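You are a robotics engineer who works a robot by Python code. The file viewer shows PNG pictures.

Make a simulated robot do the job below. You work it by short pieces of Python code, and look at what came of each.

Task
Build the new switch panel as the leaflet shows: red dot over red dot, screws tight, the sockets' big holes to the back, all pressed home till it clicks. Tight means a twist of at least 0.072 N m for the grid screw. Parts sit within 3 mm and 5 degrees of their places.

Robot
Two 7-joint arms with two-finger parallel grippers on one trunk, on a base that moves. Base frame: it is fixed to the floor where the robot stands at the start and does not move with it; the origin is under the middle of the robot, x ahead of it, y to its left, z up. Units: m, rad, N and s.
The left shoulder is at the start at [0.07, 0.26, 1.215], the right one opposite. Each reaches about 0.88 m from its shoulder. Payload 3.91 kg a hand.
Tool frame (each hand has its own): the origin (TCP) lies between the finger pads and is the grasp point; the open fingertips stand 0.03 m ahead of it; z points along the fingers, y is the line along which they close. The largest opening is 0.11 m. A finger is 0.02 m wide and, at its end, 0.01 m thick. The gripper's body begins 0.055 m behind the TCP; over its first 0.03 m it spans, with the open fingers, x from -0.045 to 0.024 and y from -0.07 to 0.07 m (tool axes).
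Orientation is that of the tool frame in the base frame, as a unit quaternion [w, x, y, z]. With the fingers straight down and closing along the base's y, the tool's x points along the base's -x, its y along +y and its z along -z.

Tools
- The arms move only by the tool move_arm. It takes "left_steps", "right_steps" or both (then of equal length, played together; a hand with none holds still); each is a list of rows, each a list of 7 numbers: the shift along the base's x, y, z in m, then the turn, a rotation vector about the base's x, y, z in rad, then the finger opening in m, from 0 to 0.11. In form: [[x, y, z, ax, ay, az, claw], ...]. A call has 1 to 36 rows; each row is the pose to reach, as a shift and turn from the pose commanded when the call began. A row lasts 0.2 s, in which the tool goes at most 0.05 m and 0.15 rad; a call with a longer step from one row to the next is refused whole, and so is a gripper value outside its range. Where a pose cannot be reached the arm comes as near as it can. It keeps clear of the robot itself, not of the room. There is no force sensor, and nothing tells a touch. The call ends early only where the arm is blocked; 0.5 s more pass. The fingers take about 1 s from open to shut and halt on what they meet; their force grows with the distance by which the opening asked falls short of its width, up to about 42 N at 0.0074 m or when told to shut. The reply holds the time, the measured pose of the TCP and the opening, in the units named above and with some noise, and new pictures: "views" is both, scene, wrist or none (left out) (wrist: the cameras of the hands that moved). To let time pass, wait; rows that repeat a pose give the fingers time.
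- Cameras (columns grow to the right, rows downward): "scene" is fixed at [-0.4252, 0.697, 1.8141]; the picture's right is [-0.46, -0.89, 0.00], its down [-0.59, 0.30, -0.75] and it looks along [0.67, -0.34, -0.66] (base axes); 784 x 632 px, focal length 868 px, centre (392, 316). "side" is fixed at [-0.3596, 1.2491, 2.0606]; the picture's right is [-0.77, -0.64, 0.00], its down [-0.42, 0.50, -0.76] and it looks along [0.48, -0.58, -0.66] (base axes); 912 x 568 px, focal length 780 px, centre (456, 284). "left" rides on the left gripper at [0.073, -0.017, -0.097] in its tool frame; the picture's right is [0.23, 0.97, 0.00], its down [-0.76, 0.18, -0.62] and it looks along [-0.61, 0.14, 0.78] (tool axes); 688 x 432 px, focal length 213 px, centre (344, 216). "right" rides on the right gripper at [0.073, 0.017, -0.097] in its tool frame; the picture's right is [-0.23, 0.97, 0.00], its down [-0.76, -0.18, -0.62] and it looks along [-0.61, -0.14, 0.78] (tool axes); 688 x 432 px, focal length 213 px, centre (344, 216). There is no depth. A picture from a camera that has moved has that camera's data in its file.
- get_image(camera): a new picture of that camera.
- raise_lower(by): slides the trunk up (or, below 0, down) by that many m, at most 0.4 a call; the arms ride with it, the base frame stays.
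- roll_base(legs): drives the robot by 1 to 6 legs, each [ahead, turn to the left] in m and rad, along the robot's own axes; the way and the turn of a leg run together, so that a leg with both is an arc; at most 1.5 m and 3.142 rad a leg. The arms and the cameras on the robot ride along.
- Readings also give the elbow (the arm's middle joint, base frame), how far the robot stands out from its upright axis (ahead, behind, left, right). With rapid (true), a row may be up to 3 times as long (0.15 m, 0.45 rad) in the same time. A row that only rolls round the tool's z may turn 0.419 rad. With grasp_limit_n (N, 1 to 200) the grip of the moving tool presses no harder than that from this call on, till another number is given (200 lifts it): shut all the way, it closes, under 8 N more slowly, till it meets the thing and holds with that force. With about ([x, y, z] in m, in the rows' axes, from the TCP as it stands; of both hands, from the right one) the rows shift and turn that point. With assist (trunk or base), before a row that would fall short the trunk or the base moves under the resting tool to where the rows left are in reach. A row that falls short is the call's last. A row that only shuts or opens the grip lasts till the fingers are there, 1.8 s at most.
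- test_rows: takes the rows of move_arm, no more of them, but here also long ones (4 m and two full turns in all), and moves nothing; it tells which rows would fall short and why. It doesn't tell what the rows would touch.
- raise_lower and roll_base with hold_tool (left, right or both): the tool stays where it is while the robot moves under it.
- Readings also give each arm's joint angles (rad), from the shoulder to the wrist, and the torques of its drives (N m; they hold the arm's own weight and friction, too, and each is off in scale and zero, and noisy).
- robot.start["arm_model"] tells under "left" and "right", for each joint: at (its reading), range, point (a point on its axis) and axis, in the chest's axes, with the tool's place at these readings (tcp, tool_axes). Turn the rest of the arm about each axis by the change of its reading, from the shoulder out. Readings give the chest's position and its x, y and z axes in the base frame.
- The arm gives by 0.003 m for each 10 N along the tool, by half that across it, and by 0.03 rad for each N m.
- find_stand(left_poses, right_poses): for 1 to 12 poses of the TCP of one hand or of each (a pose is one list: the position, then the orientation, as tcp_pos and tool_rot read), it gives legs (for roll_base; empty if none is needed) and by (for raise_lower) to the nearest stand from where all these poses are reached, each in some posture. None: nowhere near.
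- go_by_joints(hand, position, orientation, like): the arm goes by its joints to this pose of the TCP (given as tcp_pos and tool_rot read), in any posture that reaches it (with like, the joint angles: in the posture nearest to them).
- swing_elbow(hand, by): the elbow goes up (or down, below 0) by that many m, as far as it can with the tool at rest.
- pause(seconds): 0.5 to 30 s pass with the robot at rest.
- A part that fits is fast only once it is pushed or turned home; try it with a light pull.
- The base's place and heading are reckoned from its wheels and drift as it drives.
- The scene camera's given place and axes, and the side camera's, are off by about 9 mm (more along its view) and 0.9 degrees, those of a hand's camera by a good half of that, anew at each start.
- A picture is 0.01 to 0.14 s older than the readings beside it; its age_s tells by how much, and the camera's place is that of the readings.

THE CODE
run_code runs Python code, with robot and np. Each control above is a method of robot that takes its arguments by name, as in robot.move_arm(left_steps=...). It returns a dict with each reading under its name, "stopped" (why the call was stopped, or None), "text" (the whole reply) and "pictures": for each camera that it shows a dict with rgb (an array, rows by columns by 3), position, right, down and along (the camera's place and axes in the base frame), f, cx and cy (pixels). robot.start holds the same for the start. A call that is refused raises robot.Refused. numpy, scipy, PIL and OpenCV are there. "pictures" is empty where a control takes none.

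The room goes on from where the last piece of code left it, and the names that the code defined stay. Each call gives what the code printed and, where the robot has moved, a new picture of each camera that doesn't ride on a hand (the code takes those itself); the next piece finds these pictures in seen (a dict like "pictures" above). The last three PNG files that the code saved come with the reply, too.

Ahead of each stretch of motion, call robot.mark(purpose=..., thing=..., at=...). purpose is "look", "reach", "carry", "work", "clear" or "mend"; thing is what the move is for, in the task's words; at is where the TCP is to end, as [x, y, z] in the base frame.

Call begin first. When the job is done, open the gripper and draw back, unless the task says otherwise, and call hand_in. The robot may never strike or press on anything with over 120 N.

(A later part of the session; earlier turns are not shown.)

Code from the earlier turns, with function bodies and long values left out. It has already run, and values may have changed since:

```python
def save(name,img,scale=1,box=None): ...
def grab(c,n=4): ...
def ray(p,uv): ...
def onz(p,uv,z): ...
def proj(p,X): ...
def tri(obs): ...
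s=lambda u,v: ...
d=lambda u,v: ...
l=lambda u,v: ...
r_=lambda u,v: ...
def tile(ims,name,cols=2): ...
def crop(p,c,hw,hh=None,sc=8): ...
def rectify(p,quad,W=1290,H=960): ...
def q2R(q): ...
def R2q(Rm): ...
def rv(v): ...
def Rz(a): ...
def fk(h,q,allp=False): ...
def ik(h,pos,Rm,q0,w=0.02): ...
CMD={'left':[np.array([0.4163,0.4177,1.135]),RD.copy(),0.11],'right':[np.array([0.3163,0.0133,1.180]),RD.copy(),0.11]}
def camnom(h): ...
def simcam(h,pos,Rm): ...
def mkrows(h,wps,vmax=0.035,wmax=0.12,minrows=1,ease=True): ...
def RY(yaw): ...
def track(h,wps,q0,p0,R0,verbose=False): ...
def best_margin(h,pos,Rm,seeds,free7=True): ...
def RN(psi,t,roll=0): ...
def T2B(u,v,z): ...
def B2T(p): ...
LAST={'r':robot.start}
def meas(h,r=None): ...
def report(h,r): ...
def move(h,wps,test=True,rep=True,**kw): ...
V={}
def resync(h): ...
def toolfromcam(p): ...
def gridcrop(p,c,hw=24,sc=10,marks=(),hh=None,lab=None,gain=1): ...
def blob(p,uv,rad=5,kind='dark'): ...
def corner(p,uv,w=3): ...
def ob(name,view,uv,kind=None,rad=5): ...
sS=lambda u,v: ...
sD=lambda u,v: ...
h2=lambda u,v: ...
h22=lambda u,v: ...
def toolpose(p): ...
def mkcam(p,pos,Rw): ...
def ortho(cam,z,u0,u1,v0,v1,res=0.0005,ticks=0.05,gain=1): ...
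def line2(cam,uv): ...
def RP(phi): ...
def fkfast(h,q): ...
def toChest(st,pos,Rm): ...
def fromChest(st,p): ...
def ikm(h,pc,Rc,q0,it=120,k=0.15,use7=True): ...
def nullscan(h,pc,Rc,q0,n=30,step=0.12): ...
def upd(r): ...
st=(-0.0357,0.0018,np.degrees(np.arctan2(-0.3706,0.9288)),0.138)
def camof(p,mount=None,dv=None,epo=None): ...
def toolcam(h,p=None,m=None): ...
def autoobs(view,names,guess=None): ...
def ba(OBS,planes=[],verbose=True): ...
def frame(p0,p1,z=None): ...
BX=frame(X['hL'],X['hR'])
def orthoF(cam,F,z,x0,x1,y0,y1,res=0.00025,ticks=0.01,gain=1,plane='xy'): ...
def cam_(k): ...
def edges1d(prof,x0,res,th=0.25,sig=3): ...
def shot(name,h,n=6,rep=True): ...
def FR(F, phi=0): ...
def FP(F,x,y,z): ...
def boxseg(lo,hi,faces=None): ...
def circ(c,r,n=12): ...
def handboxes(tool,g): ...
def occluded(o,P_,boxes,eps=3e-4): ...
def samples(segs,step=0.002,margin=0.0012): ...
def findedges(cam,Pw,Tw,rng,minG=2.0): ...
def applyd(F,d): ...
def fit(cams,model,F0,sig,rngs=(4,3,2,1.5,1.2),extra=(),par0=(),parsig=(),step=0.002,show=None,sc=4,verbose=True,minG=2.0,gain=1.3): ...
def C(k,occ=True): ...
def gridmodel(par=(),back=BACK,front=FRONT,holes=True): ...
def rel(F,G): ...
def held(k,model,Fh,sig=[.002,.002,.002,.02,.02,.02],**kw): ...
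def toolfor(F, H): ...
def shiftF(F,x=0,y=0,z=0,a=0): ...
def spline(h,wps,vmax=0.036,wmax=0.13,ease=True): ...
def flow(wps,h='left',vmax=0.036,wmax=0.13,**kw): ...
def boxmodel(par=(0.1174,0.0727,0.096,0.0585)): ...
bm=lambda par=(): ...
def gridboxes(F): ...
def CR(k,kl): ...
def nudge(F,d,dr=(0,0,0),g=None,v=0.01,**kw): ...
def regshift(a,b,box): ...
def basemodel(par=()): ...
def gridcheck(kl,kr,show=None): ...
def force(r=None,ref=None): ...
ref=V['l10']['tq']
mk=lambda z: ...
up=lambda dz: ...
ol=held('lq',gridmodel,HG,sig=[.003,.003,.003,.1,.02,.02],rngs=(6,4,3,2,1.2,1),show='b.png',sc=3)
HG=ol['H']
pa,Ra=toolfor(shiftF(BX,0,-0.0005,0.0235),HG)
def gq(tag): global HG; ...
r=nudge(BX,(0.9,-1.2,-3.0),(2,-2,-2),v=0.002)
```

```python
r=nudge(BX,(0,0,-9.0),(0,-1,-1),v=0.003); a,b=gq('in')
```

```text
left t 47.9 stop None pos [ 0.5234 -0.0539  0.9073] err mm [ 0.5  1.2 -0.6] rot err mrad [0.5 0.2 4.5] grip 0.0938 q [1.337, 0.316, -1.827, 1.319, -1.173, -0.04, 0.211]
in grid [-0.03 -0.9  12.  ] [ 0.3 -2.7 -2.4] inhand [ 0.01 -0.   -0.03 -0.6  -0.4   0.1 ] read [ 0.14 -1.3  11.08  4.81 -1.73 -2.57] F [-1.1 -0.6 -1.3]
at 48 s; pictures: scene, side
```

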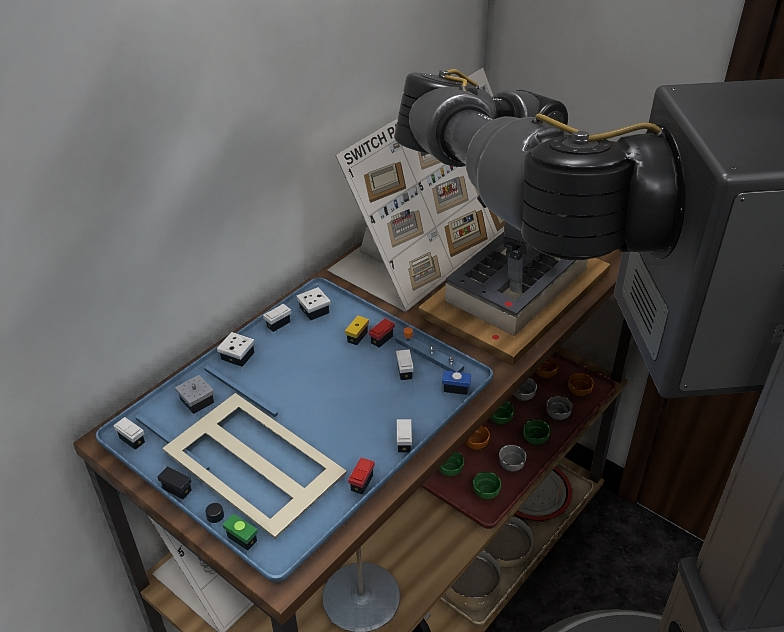

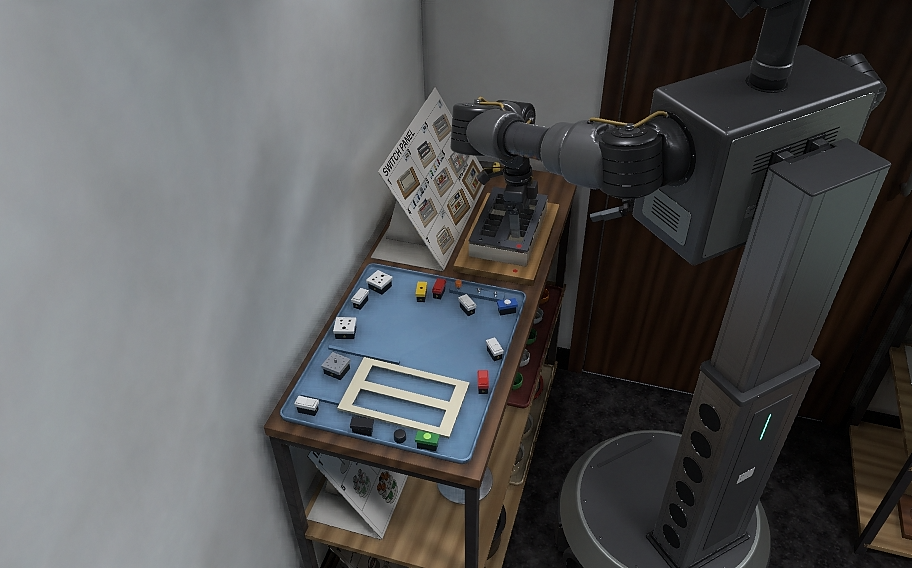

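```python
robot.mark(purpose='work',thing='grid',at=list(CMD['left'][0]+[0,0,-0.0065]))
r=nudge(BX,(0,0.7,-7.5),(0,1,2),v=0.002); a,b=gq('touch')
if a[2]<6.5 and abs(b[0])<10:
    r=nudge(BX,(0,0,-15),v=0.004); a,b=gq('press')
```

```text
left t 48.9 stop None pos [ 0.5227 -0.0559  0.9013] err mm [-0.9 -1.   0.9] rot err mrad [1.2 2.1 2.4] grip 0.0938 q [1.326, 0.309, -1.831, 1.297, -1.164, -0.038, 0.199]
touch grid [ 0.13 -0.47  5.86] [ 0.2 -2.4 -0.6] inhand [ 0.   -0.    0.01  0.34  0.18  0.01] read [ 1.48 -1.51  5.11  2.53  0.84  0.04] F [-1.4 -2.1  0.3]
left t 50.0 stop None pos [ 0.5227 -0.0561  0.9009] err mm [-0.9 -1.2 15.5] rot err mrad [3.5 0.6 2.3] grip 0.0938 q [1.323, 0.3, -1.833, 1.271, -1.164, -0.03, 0.183]
press grid [ 0.3  -0.49  5.67] [-0.  -0.6 -1. ] inhand [-0.01  0.01  0.24 -1.08 -0.05  0.38] read [ 1.67 -1.53  4.96  3.05  1.75 -0.54] F [-3.1  4.1 33. ]
at 50 s; pictures: scene, side
```

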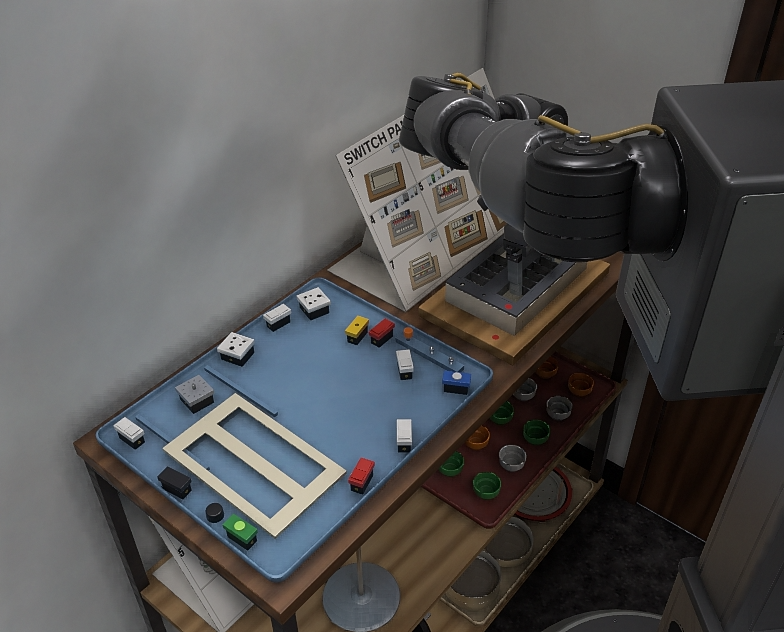

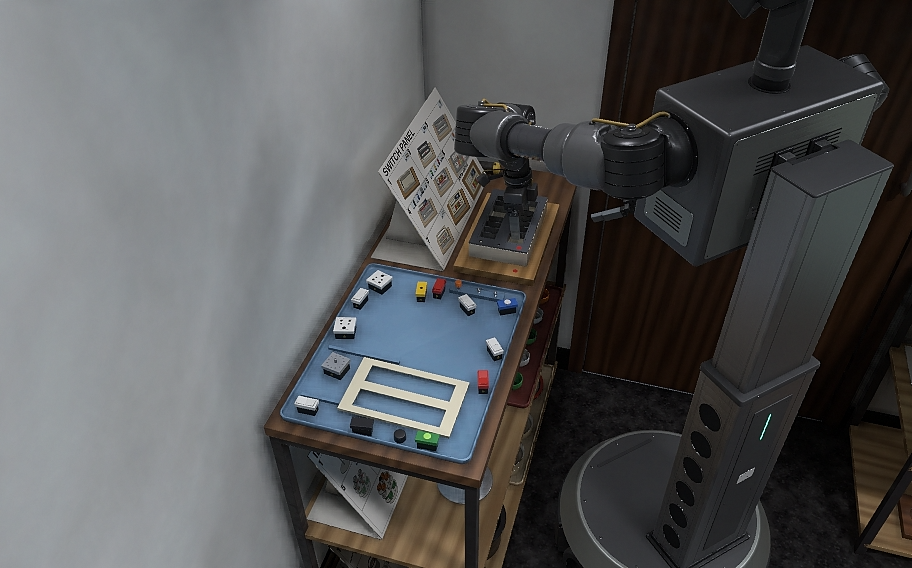

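```python
r=nudge(BX,(0,0,15.7),v=0.005); a,b=gq('slack')
r=nudge(BX,(0,0,1.3),v=0.005); a,b=gq('pull')
```

```text
left t 51.3 stop None pos [ 0.5222 -0.0555  0.9014] err mm [-1.4 -0.6  0.3] rot err mrad [-0.5 -0.2  0.5] grip 0.0938 q [1.326, 0.312, -1.826, 1.306, -1.168, -0.044, 0.199]
slack grid [-0.14 -0.51  6.01] [-0.5 -3.3 -4.3] inhand [ 0.   -0.01  0.06 -0.25 -0.05  0.19] read [ 1.02 -1.83  5.56  2.25 -0.68 -3.34] F [ 0.4 -0.6 -2.7]
left t 51.7 stop None pos [ 0.5224 -0.0556  0.9018] err mm [-1.2 -0.7 -0.6] rot err mrad [1.2 2.2 4.3] grip 0.0938 q [1.326, 0.312, -1.826, 1.306, -1.168, -0.044, 0.201]
pull grid [-0.13 -0.46  6.37] [-2.6 -3.9 -3. ] inhand [ 0.    0.    0.   -0.13  0.04  0.01] read [ 1.12 -1.64  5.91  1.8  -0.62 -1.76] F [ 0.5 -0.8 -3.9]
at 52 s; pictures: scene, side
```

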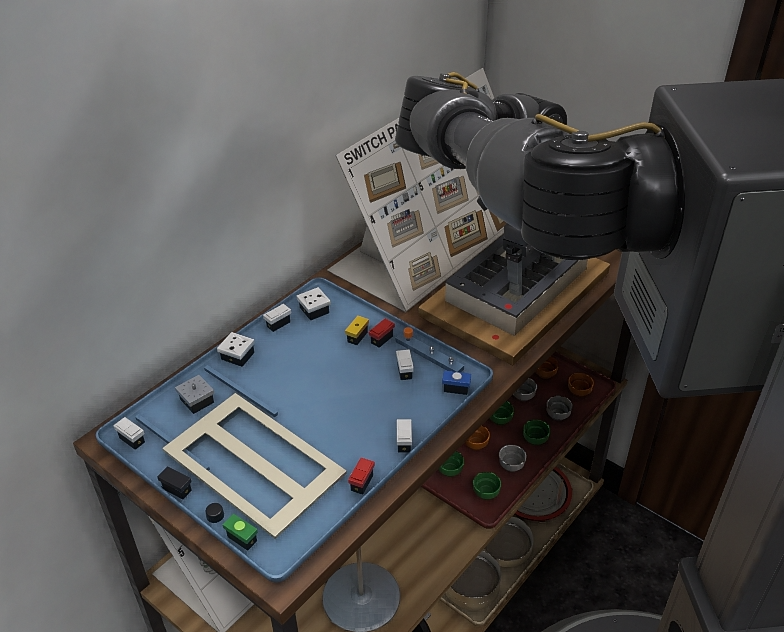

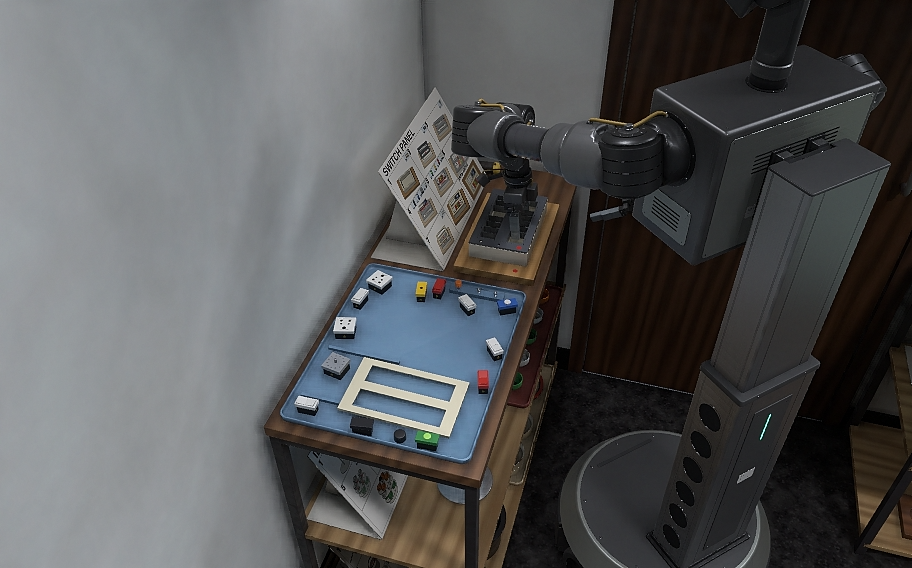

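```python
r=nudge(BX,(0,0.2,-3.2),v=0.004); a,b=gq('set')
p,Rm,g=CMD['left']
robot.mark(purpose='clear',thing='grid',at=list(p+[0,0,0.05]))
r=move('left',[(p,Rm,0.104)])
r=move('left',[(p+Rm@np.array([0,0,-0.022]),Rm,0.104,0.012),(p+[0,0,0.05],FR(BX,90),0.104,0.02)])
shot('l15','left',8); shot('r15','right',8)
c=CR('r15','l15')
og=fit([c],gridmodel,shiftF(BX,0,0,0.0056),[.002,.002,.002,.005,.005,.005],rngs=(3,2,1.5,1)); ob_=fit([c],basemodel,BX,[.002,.002,.002,.002,.002,.003],rngs=(3,2,1.5,1),extra=gridboxes(og['F']))
print(rel(og['F'],ob_['F']))
ogl=fit([C('l15')],gridmodel,shiftF(BX,0,0,0.0056),[.002,.002,.002,.005,.005,.005],rngs=(3,2,1.5,1))
save('a.png',V['l15'],2)
```

```text
left t 52.2 stop None pos [ 0.5217 -0.054   0.9004] err mm [-2.   0.8  1.2] rot err mrad [3.2 2.5 4.2] grip 0.0938 q [1.325, 0.311, -1.827, 1.299, -1.168, -0.042, 0.197]
set grid [-0.4  -0.44  5.73] [ 1.7 -2.2 -1.5] inhand [-0.   -0.01  0.02  0.47 -0.19  0.  ] read [-0.75 -1.75  4.88  1.45  0.19 -1.62] F [-1.3 -0.6 -0.1]
left t 53.1 stop None pos [ 0.5229 -0.0546  0.9002] err mm [-0.8  0.2  1. ] rot err mrad [ 2.  -1.8  4.4] grip 0.104 q [1.323, 0.309, -1.827, 1.293, -1.168, -0.042, 0.195]
left t 54.3 stop None pos [ 0.5235 -0.0544  0.9503] err mm [-0.2  0.4  1.1] rot err mrad [ 2.4 -1.6  2. ] grip 0.104 q [1.428, 0.318, -1.829, 1.459, -1.257, -0.103, 0.353]
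l15 tool-cmd mm [-0.43  0.44  1.84] mrad [ 2.4 -2.9 -1.7] meas-cam [ 0.38 -0.12 -1.52]
fit d [-0.57  0.45  0.53  0.29 -1.07  2.  ] sd [0.06 0.17 0.12 0.94 0.96 1.07]  n [(1081, 1121)] mad [0.16]
fit d [-0.19  0.98  0.44  1.75  1.04  2.69] sd [0.16 0.11 0.11 1.16 1.1  0.92]  n [(790, 814)] mad [0.18]
(array([-0.3964, -0.5199,  5.69  ]), array([-1.4544, -2.1164, -0.6889]))
fit d [-0.35 -1.22  0.3   3.11  0.4   0.19] sd [0.04 0.03 0.06 1.46 1.03 0.46]  n [(1022, 1145)] mad [0.25]
at 54 s; pictures: scene, side, a.png
```

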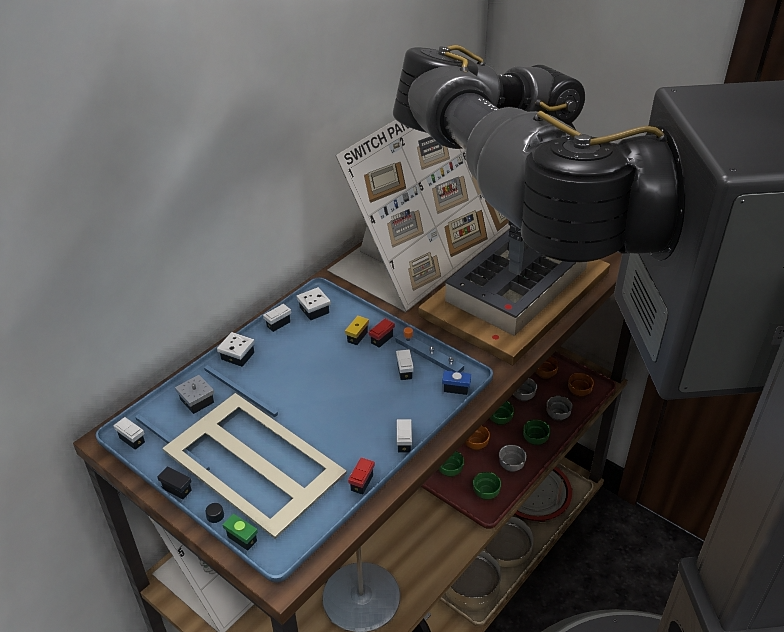

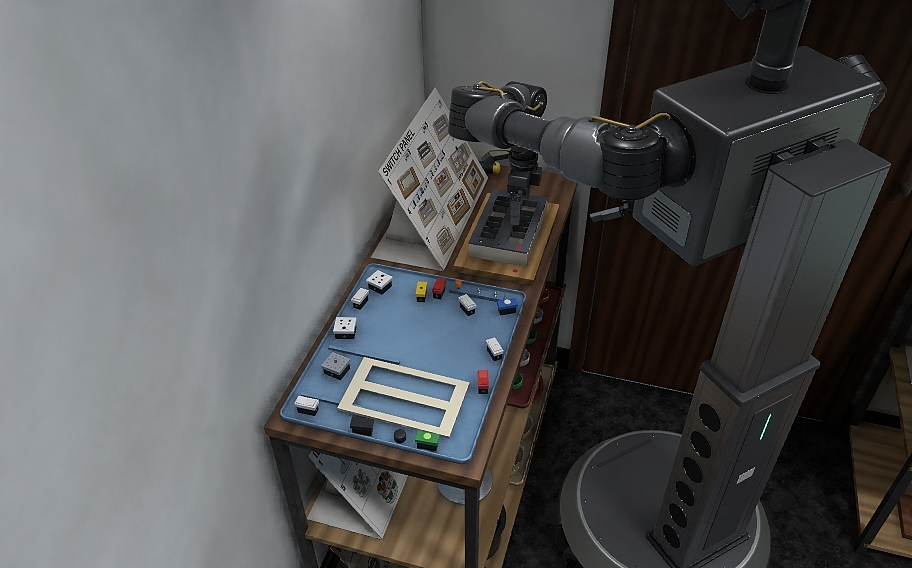

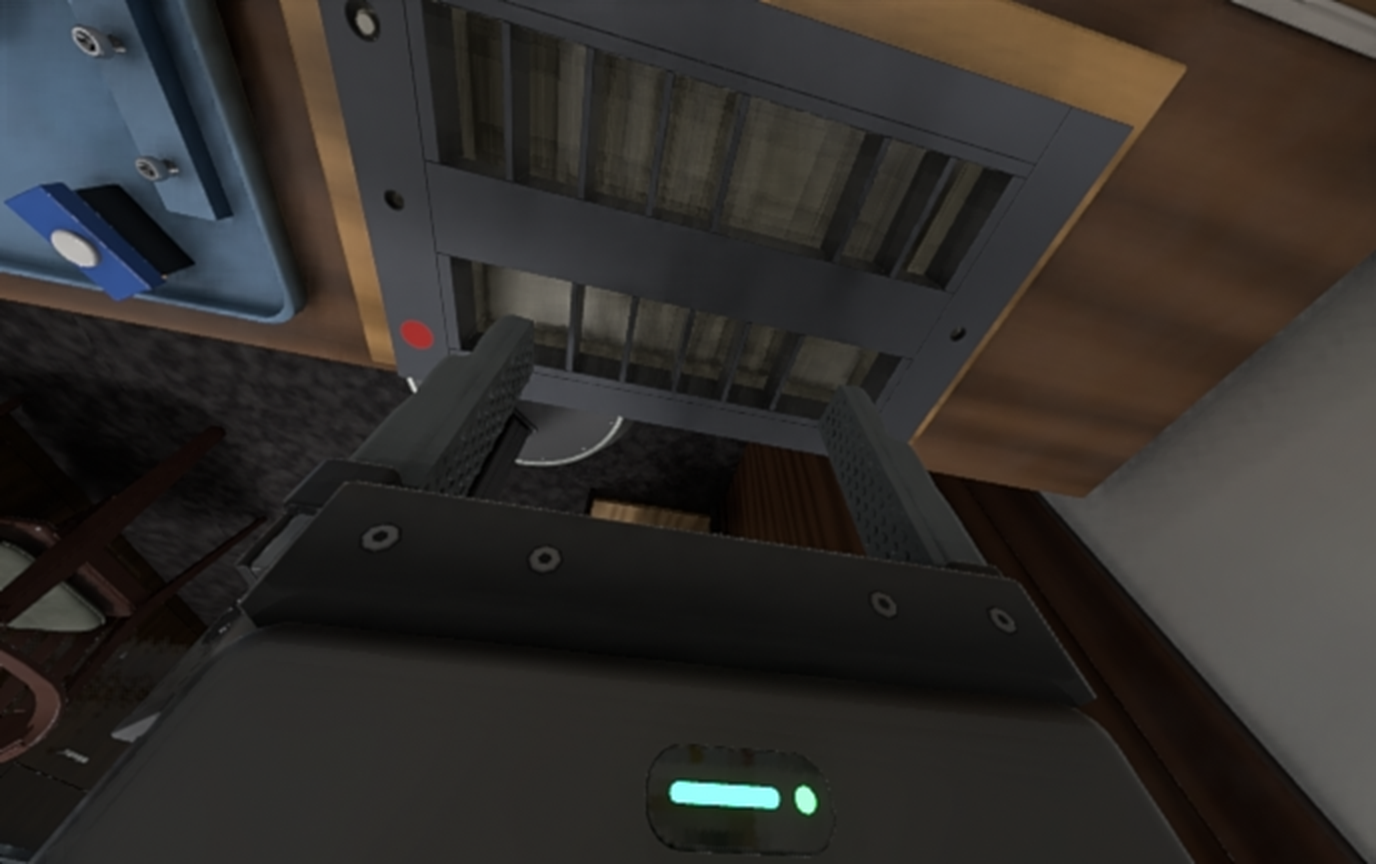

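```python
GB=shiftF(BX,-0.0004,-0.0005,0.0057)
s1=tri([(cam_('l15'),(42.5,20.5)),(cam_('r1'),(131.8,92.0)),(cam_('l7'),(198,58.5)),(cam_('r4'),(172,107.5))]); print(s1,B2T(s1[0]))
s2=tri([(cam_('l15'),(73.5,84.5)),(cam_('r1'),(136.5,129.3)),(cam_('r4'),(162.8,126.8))]); print(s2,B2T(s2[0]))
ims=[]
for s_ in(s1[0],s2[0]):
    for k in['l15','l8','r1','r2']:
        c=cam_(k); ims.append(gridcrop(V[k],proj(c,s_-[0,0,0.006]),16,10,[proj(c,s_-[0,0,z]) for z in(0,0.005,0.01,0.015)],lab=k,gain=1.3))
ims+=[gridcrop(V['l7'],(198,58),16,10),gridcrop(V['l15'],(197,100),16,10,gain=2),gridcrop(V['l15'],(479,167),16,10,gain=2),gridcrop(V['l15'],(182,16),16,10,gain=2)]
tile(ims,'a.png',4)
```

```text
(array([0.4726, 0.1725, 0.8436]), [array([ 0.3, -0.9]), array([0.4, 0.8]), array([0.5, 0.1]), array([-0.7, -0.5])]) [0.0302 0.5022 0.8436]
(array([0.4361, 0.1565, 0.8439]), [array([ 0. , -0.7]), array([0.8, 0.8]), array([-0.6, -0.5])]) [0.0304 0.4624 0.8439]
at 54 s; pictures: a.png
```

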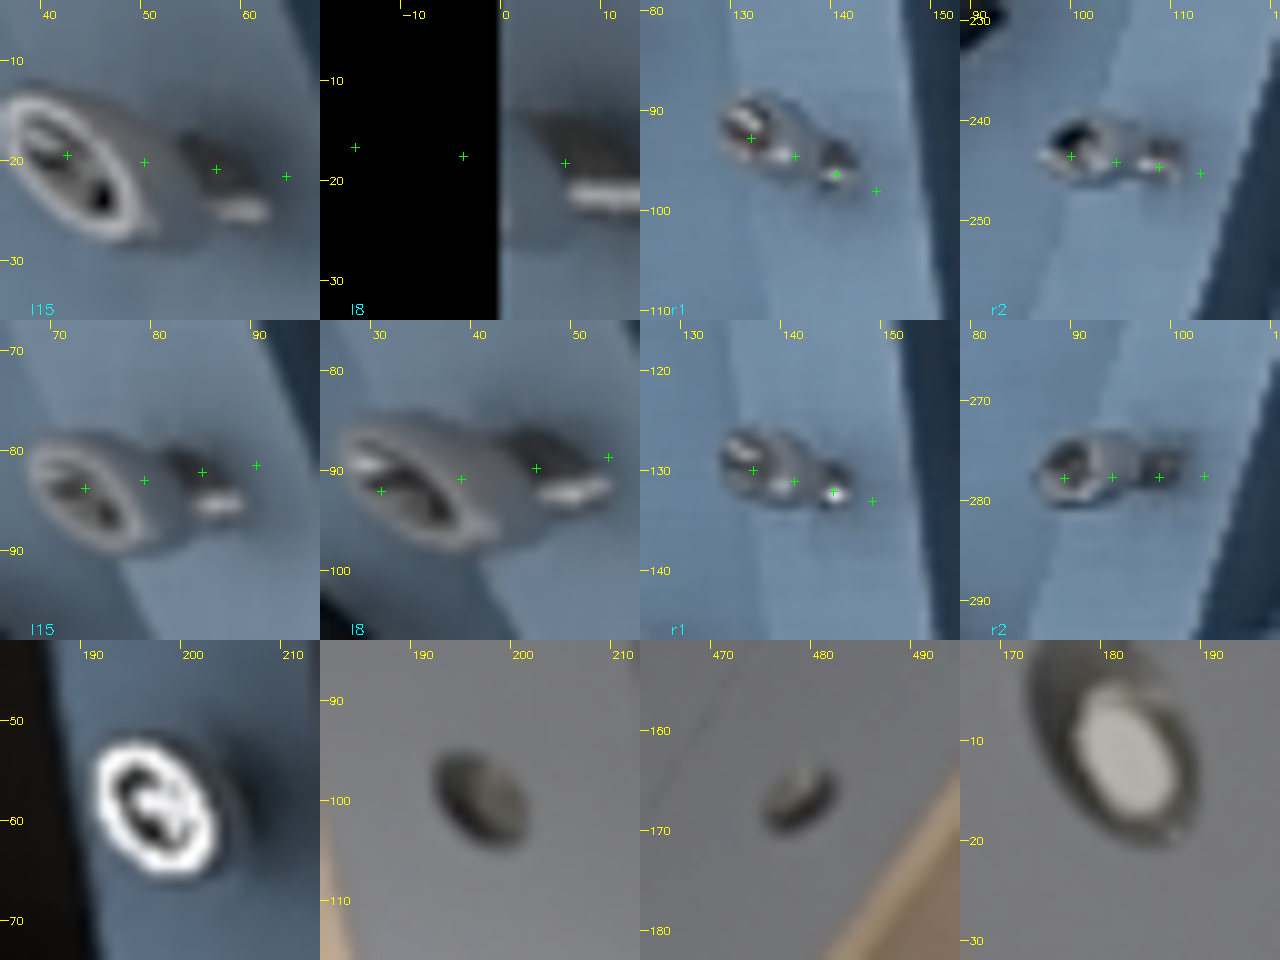

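```python
SC=[s1[0].copy(),s2[0].copy()]
ps=SC[0]+[0,0,0.03+0.008]; Rs=RP(180)
robot.mark(purpose='reach',thing='screw',at=list(SC[0]+[0,0,0.027]))
r=flow([(T2B(0.10,0.49,0.95),RP(150),0.04),(ps+[0,0,0.035],Rs,0.018,0.028),(ps,Rs,0.018,0.015)])
shot('l16','left',8); c=C('l16')
uv=proj(c,SC[0]); save('a.png',gridcrop(V['l16'],uv,70,7,[uv],hh=60,gain=1.3))
```

```text
left t 57.8 stop None pos [0.473  0.1715 0.8802] err mm [ 0.4 -1.  -1.4] rot err mrad [ 3.3 -2.2 -1.5] grip 0.0176 q [1.25, 0.881, -1.897, 1.871, -1.07, -0.36, 1.721]
l16 tool-cmd mm [ 0.84 -0.8  -0.96] mrad [ 2.5 -0.5 -2.3] meas-cam [-0.81 -0.38 -0.97]
at 58 s; pictures: scene, side, a.png
```

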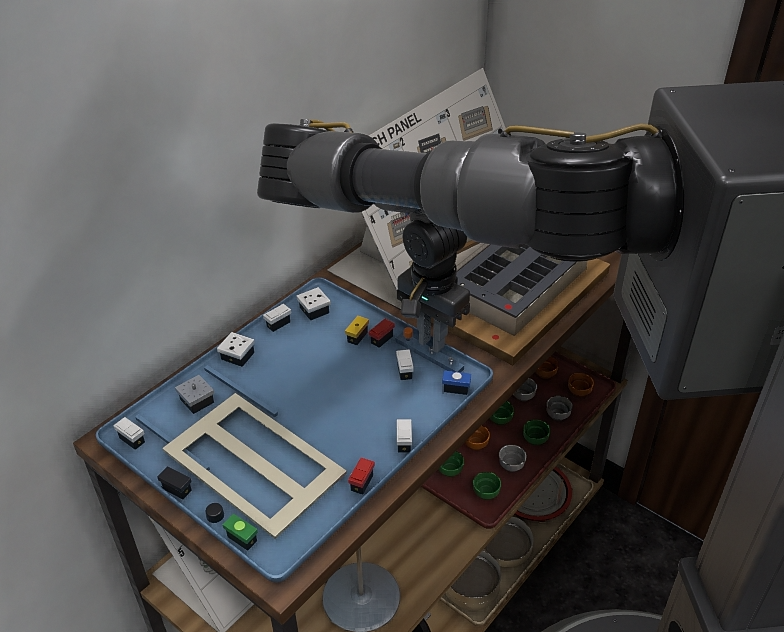

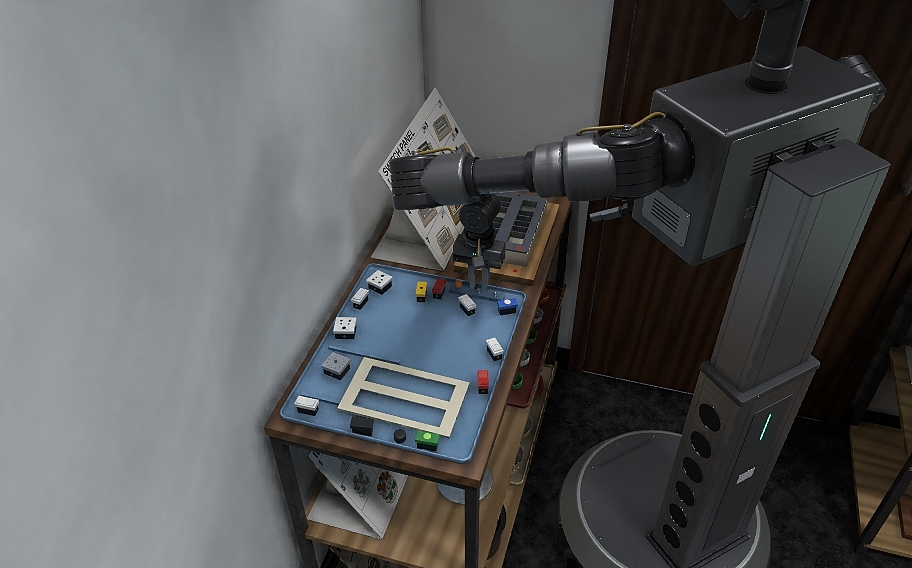

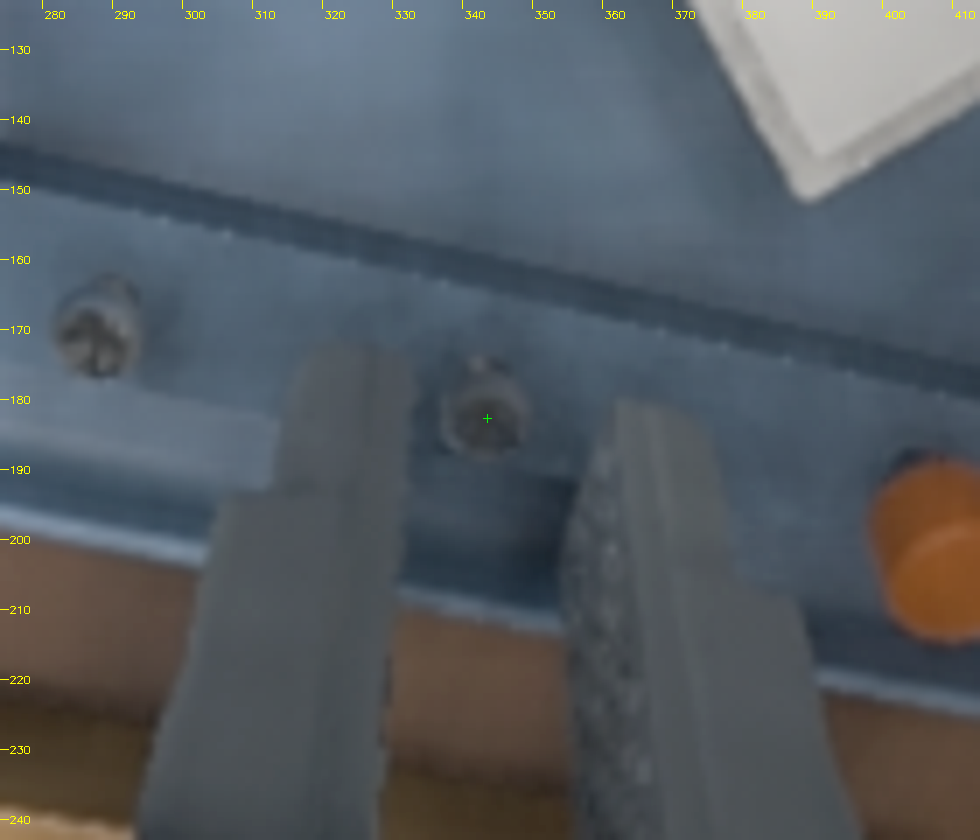

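```python
def cyl(cen,r,z0,z1,caml,top=True,bot=True,n=12):
    d=np.array(caml[:2])-cen[:2]; a=np.arctan2(d[1],d[0]); S_=[]; c0=np.array([cen[0],cen[1],0])
    if top: S_+=circ(c0+[0,0,z1],r,n)
    for s_ in(-1,1):
        e=c0+r*np.array([np.cos(a+s_*np.pi/2),np.sin(a+s_*np.pi/2),0]); S_.append((e+[0,0,z0],e+[0,0,z1]))
    if bot:
        an=a+np.linspace(-np.pi/2,np.pi/2,n//2+1); P_=c0+[0,0,z0]+r*1.017*np.stack([np.cos(an),np.sin(an),0*an],1); S_+=[(P_[i],P_[i+1]) for i in range(n//2)]
    return S_
def intool(k,P_):
    a,Ra=C(k)['tool']; return Ra.T@(np.array(P_)-a)
c=C('l16'); print(intool('l16',onz(c,(343.3,183.2),SC[0][2]))*1e3)
r=nudge(BX,(-0.6,-0.3,-11.2),v=0.004)
shot('l17','left',8); shot('r17','right',8); c=C('l17'); uv=proj(c,SC[0]); cr=C('r17')
tile([gridcrop(V['l17'],uv,30,10,[uv],gain=1.5),gridcrop(V['r17'],proj(cr,SC[0]),30,10,[proj(cr,SC[0])],gain=1.5)],'a.png')
print(intool('l17',SC[0])*1e3)
```

```text
[ 0.6612 -0.674  37.0455]
left t 58.8 stop None pos [0.4721 0.174  0.8724] err mm [0.  1.1 2. ] rot err mrad [ 0.6 -2.8 -1.5] grip 0.0176 q [1.225, 0.876, -1.897, 1.848, -1.045, -0.368, 1.698]
l17 tool-cmd mm [0.08 0.82 1.34] mrad [ 1.2 -0.6 -1.4] meas-cam [-0.07  0.51  1.24]
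[-1.3452 -0.1304 28.1364]
at 59 s; pictures: scene, side, a.png
```

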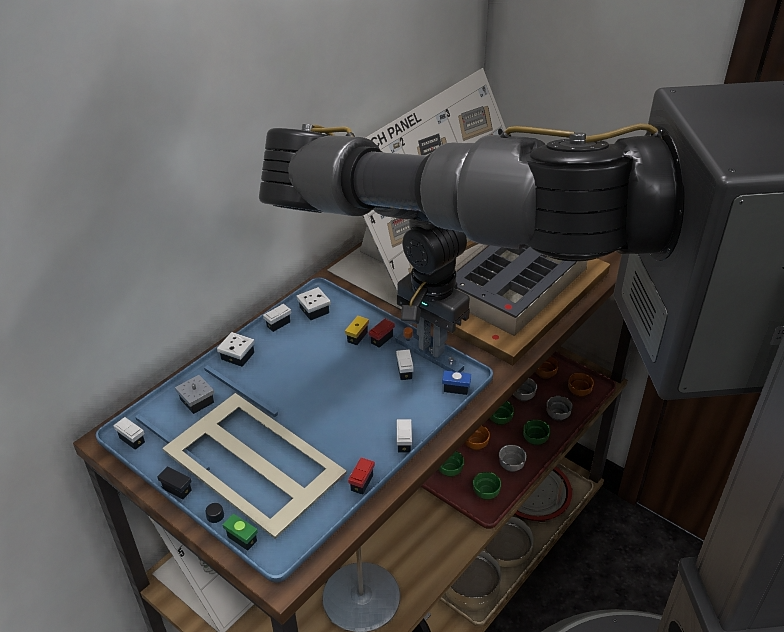

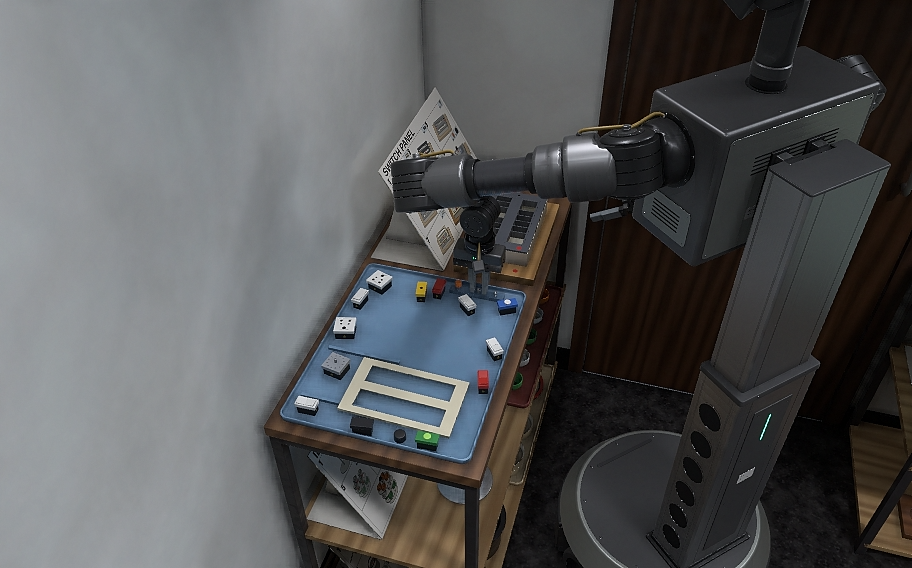

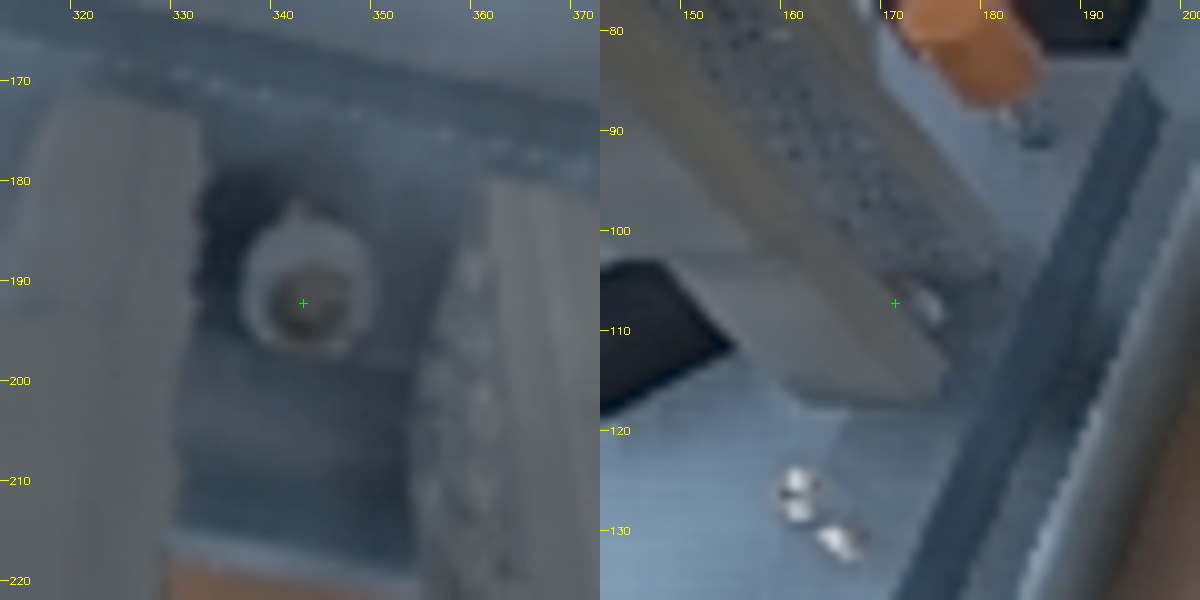

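```python
tc=toolcam('left')
print([np.round(onz(tc,(343.5,192.0),z)*1e3,2) for z in(0.025,0.026,0.027,0.028)])
p,Rm,g=CMD['left']
p=p+[0,0,-0.0005]
r=move('left',[(p,Rm,0.017),(p,Rm,0.0)])
shot('l18','left',6)
robot.mark(purpose='carry',thing='screw',at=list(FP(GB,-0.1068,0,0.042)))
r=move('left',[(p+[0,0,0.016],Rm,0.0,0.006),(p+[0,0,0.04],Rm,0.0,0.015)])
shot('l19','left',10); shot('r19','right',10); c=C('l19'); cr=C('r19'); a,Ra=c['tool']
mk=[a+Ra@np.array([0,0,z]) for z in(0.026,0.03,0.04,0.05)]
tile([gridcrop(V['l18'],(344,188),30,10,gain=1.5),gridcrop(V['l19'],(344,188),30,10,[proj(c,m) for m in mk],gain=1.5),gridcrop(V['r19'],proj(cr,mk[1]),30,10,[proj(cr,m) for m in mk],gain=1.5)],'a.png')
```

```text
[array([ 0.9 , -0.53, 25.  ]), array([ 0.29, -0.39, 26.  ]), array([-0.32, -0.25, 27.  ]), array([-0.93, -0.12, 28.  ])]
left t 59.8 stop None pos [0.4723 0.174  0.8721] err mm [0.2 1.1 2.2] rot err mrad [ 0.6 -2.8 -1.5] grip 0.0078 q [1.225, 0.876, -1.897, 1.847, -1.045, -0.368, 1.698]
l18 tool-cmd mm [0.24 0.83 1.58] mrad [ 1.3 -0.7 -1.2] meas-cam [0.01 0.48 1.15]
left t 61.3 stop None pos [0.4723 0.1736 0.9103] err mm [0.2 0.7 0.4] rot err mrad [ 0.6 -2.8 -1.5] grip 0.0078 q [1.299, 0.908, -1.868, 1.944, -1.143, -0.34, 1.777]
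l19 tool-cmd mm [0.56 0.48 0.52] mrad [ 1.4 -2.4 -1.7] meas-cam [-0.63  0.39 -0.32]
at 61 s; pictures: scene, side, a.png
```

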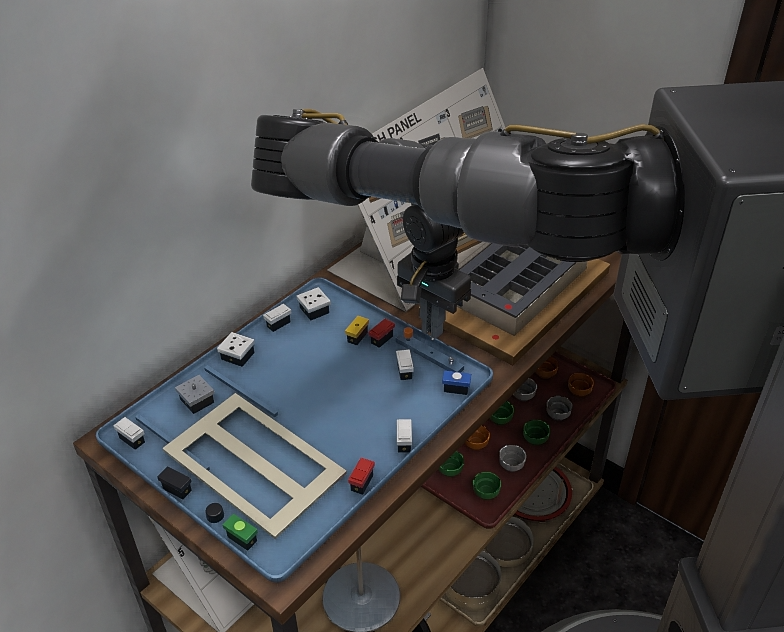

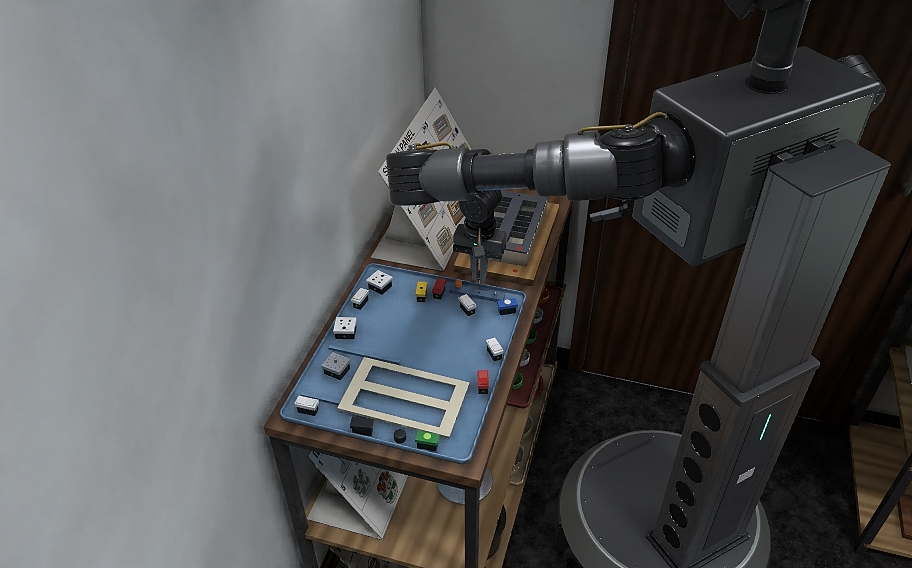

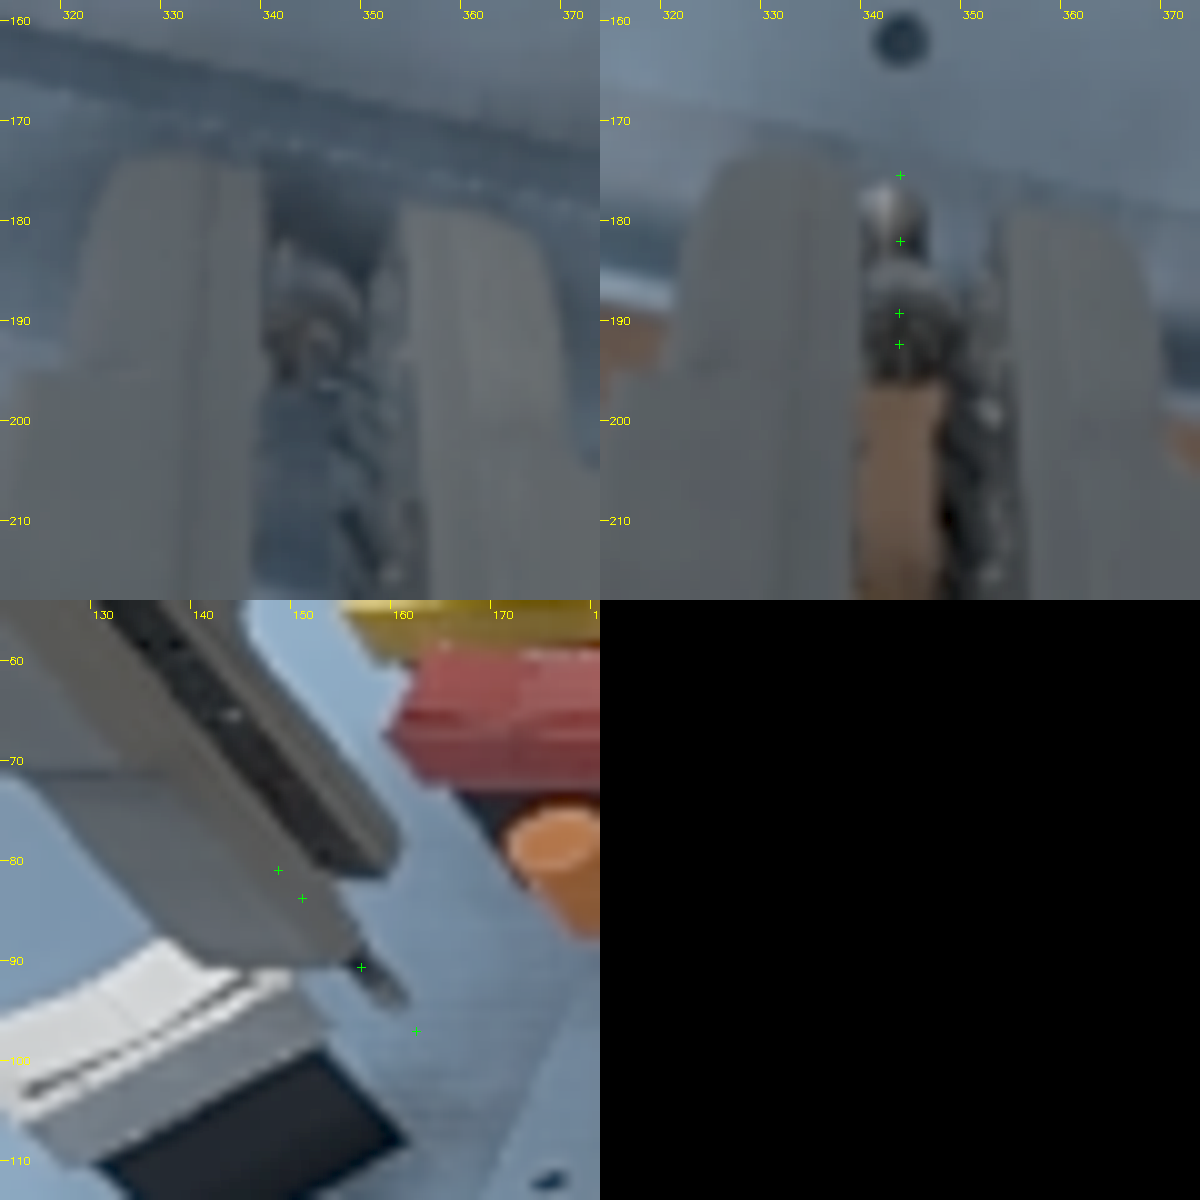

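```python
HOLE=[FP(GB,-0.1068+0.0002,0.0003,0),FP(GB,0.1068+0.0002,0.0003,0)]
def qnow_(): return np.array(LAST['r']['left_joint angles'])
def predq(pos,Rm,q0=None):
    pc,Rc=toChest(st,pos,Rm); return ikm('left',pc,Rc,qnow_() if q0 is None else q0,k=0.05,it=60,use7=False)[0]
for ph in(180,220): print(predq(HOLE[0]+[0,0,0.045],FR(GB,ph)))
PH=218; Rs=FR(GB,PH); ph=HOLE[0]+[0,0,0.0455+0.004]
r=flow([(CMD['left'][0]+[0,0,0.04]+T2B(0.03,0,0),RP(192),0.0,0.03),(ph+[0,0,0.026],Rs,0.0,0.03),(ph,Rs,0.0,0.012)])
shot('l20','left',10); shot('r20','right',10)
def gridcam(k,F0=None,model=None,extra=(),kl=None,show=None,sig=[.002,.002,.002,.004,.004,.004],rngs=(4,3,2,1.2,1)):
    """camera (and tool) pose re-registered so that the grid lies at GB"""
    c=C(k) if kl is None else CR(k,kl)
    o=fit([c],model or gridmodel,GB,sig,rngs=rngs,extra=extra,show=show,sc=3); F=o['F']
    Rc=GB[1]@F[1].T; tr=lambda P_:Rc@(P_-F[0])+GB[0]
    c2=dict(c); c2['position']=tr(c['position'])
    for a in('right','down','along'): c2[a]=Rc@c[a]
    c2['tool']=(tr(c['tool'][0]),Rc@c['tool'][1]); c2['occ']=handboxes(c2['tool'],V[k]['grip'])
    return c2
cl=gridcam('l20',show='b.png'); cr=gridcam('r20',kl='l20')
a,Ra=cl['tool']; mk=[a+Ra@np.array([0,0,z]) for z in(0.03,0.0455)]
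print('tool axis tip vs hole',GB[1].T@(mk[1]-HOLE[0])*1e3, 'axis',GB[1].T@Ra[:,2])
tile([gridcrop(V['l20'],(344,182),20,16,[proj(cl,m) for m in mk+[HOLE[0]]],gain=1.5),gridcrop(V['r20'],proj(cr,mk[1]),20,16,[proj(cr,m) for m in mk+[HOLE[0]]],gain=1.5)],'a.png')
```

```text
[ 1.4602  0.5731 -1.9835  1.7506 -1.1195 -0.173   1.9376]
[ 1.448   0.5774 -1.9616  1.7486 -1.1356 -0.1795  2.6303]
left t 63.3 stop None pos [0.5056 0.0537 0.9375] err mm [-0.4 -1.   0.3] rot err mrad [-1.  -3.9 -0.5] grip 0.0078 q [1.391, 0.602, -1.841, 1.754, -1.229, -0.216, 2.58]
l20 tool-cmd mm [ 0.47 -0.92  0.81] mrad [ 2.2 -4.9  1.7] meas-cam [-1.75 -0.22 -1.11]
fit d [ 0.04  0.42  0.57 -5.59 -1.4  -4.05] sd [0.11 0.07 0.17 2.95 2.58 0.91]  n [(427, 453)] mad [0.22]
fit d [ 0.29  0.12  0.   -0.11 -1.18 -0.33] sd [0.06 0.17 0.12 0.87 0.93 1.06]  n [(1182, 1224)] mad [0.16]
tool axis tip vs hole [ 0.9957 -0.548   4.3961] axis [-0.0016  0.0109 -0.9999]
at 63 s; pictures: scene, side, b.png, a.png
```

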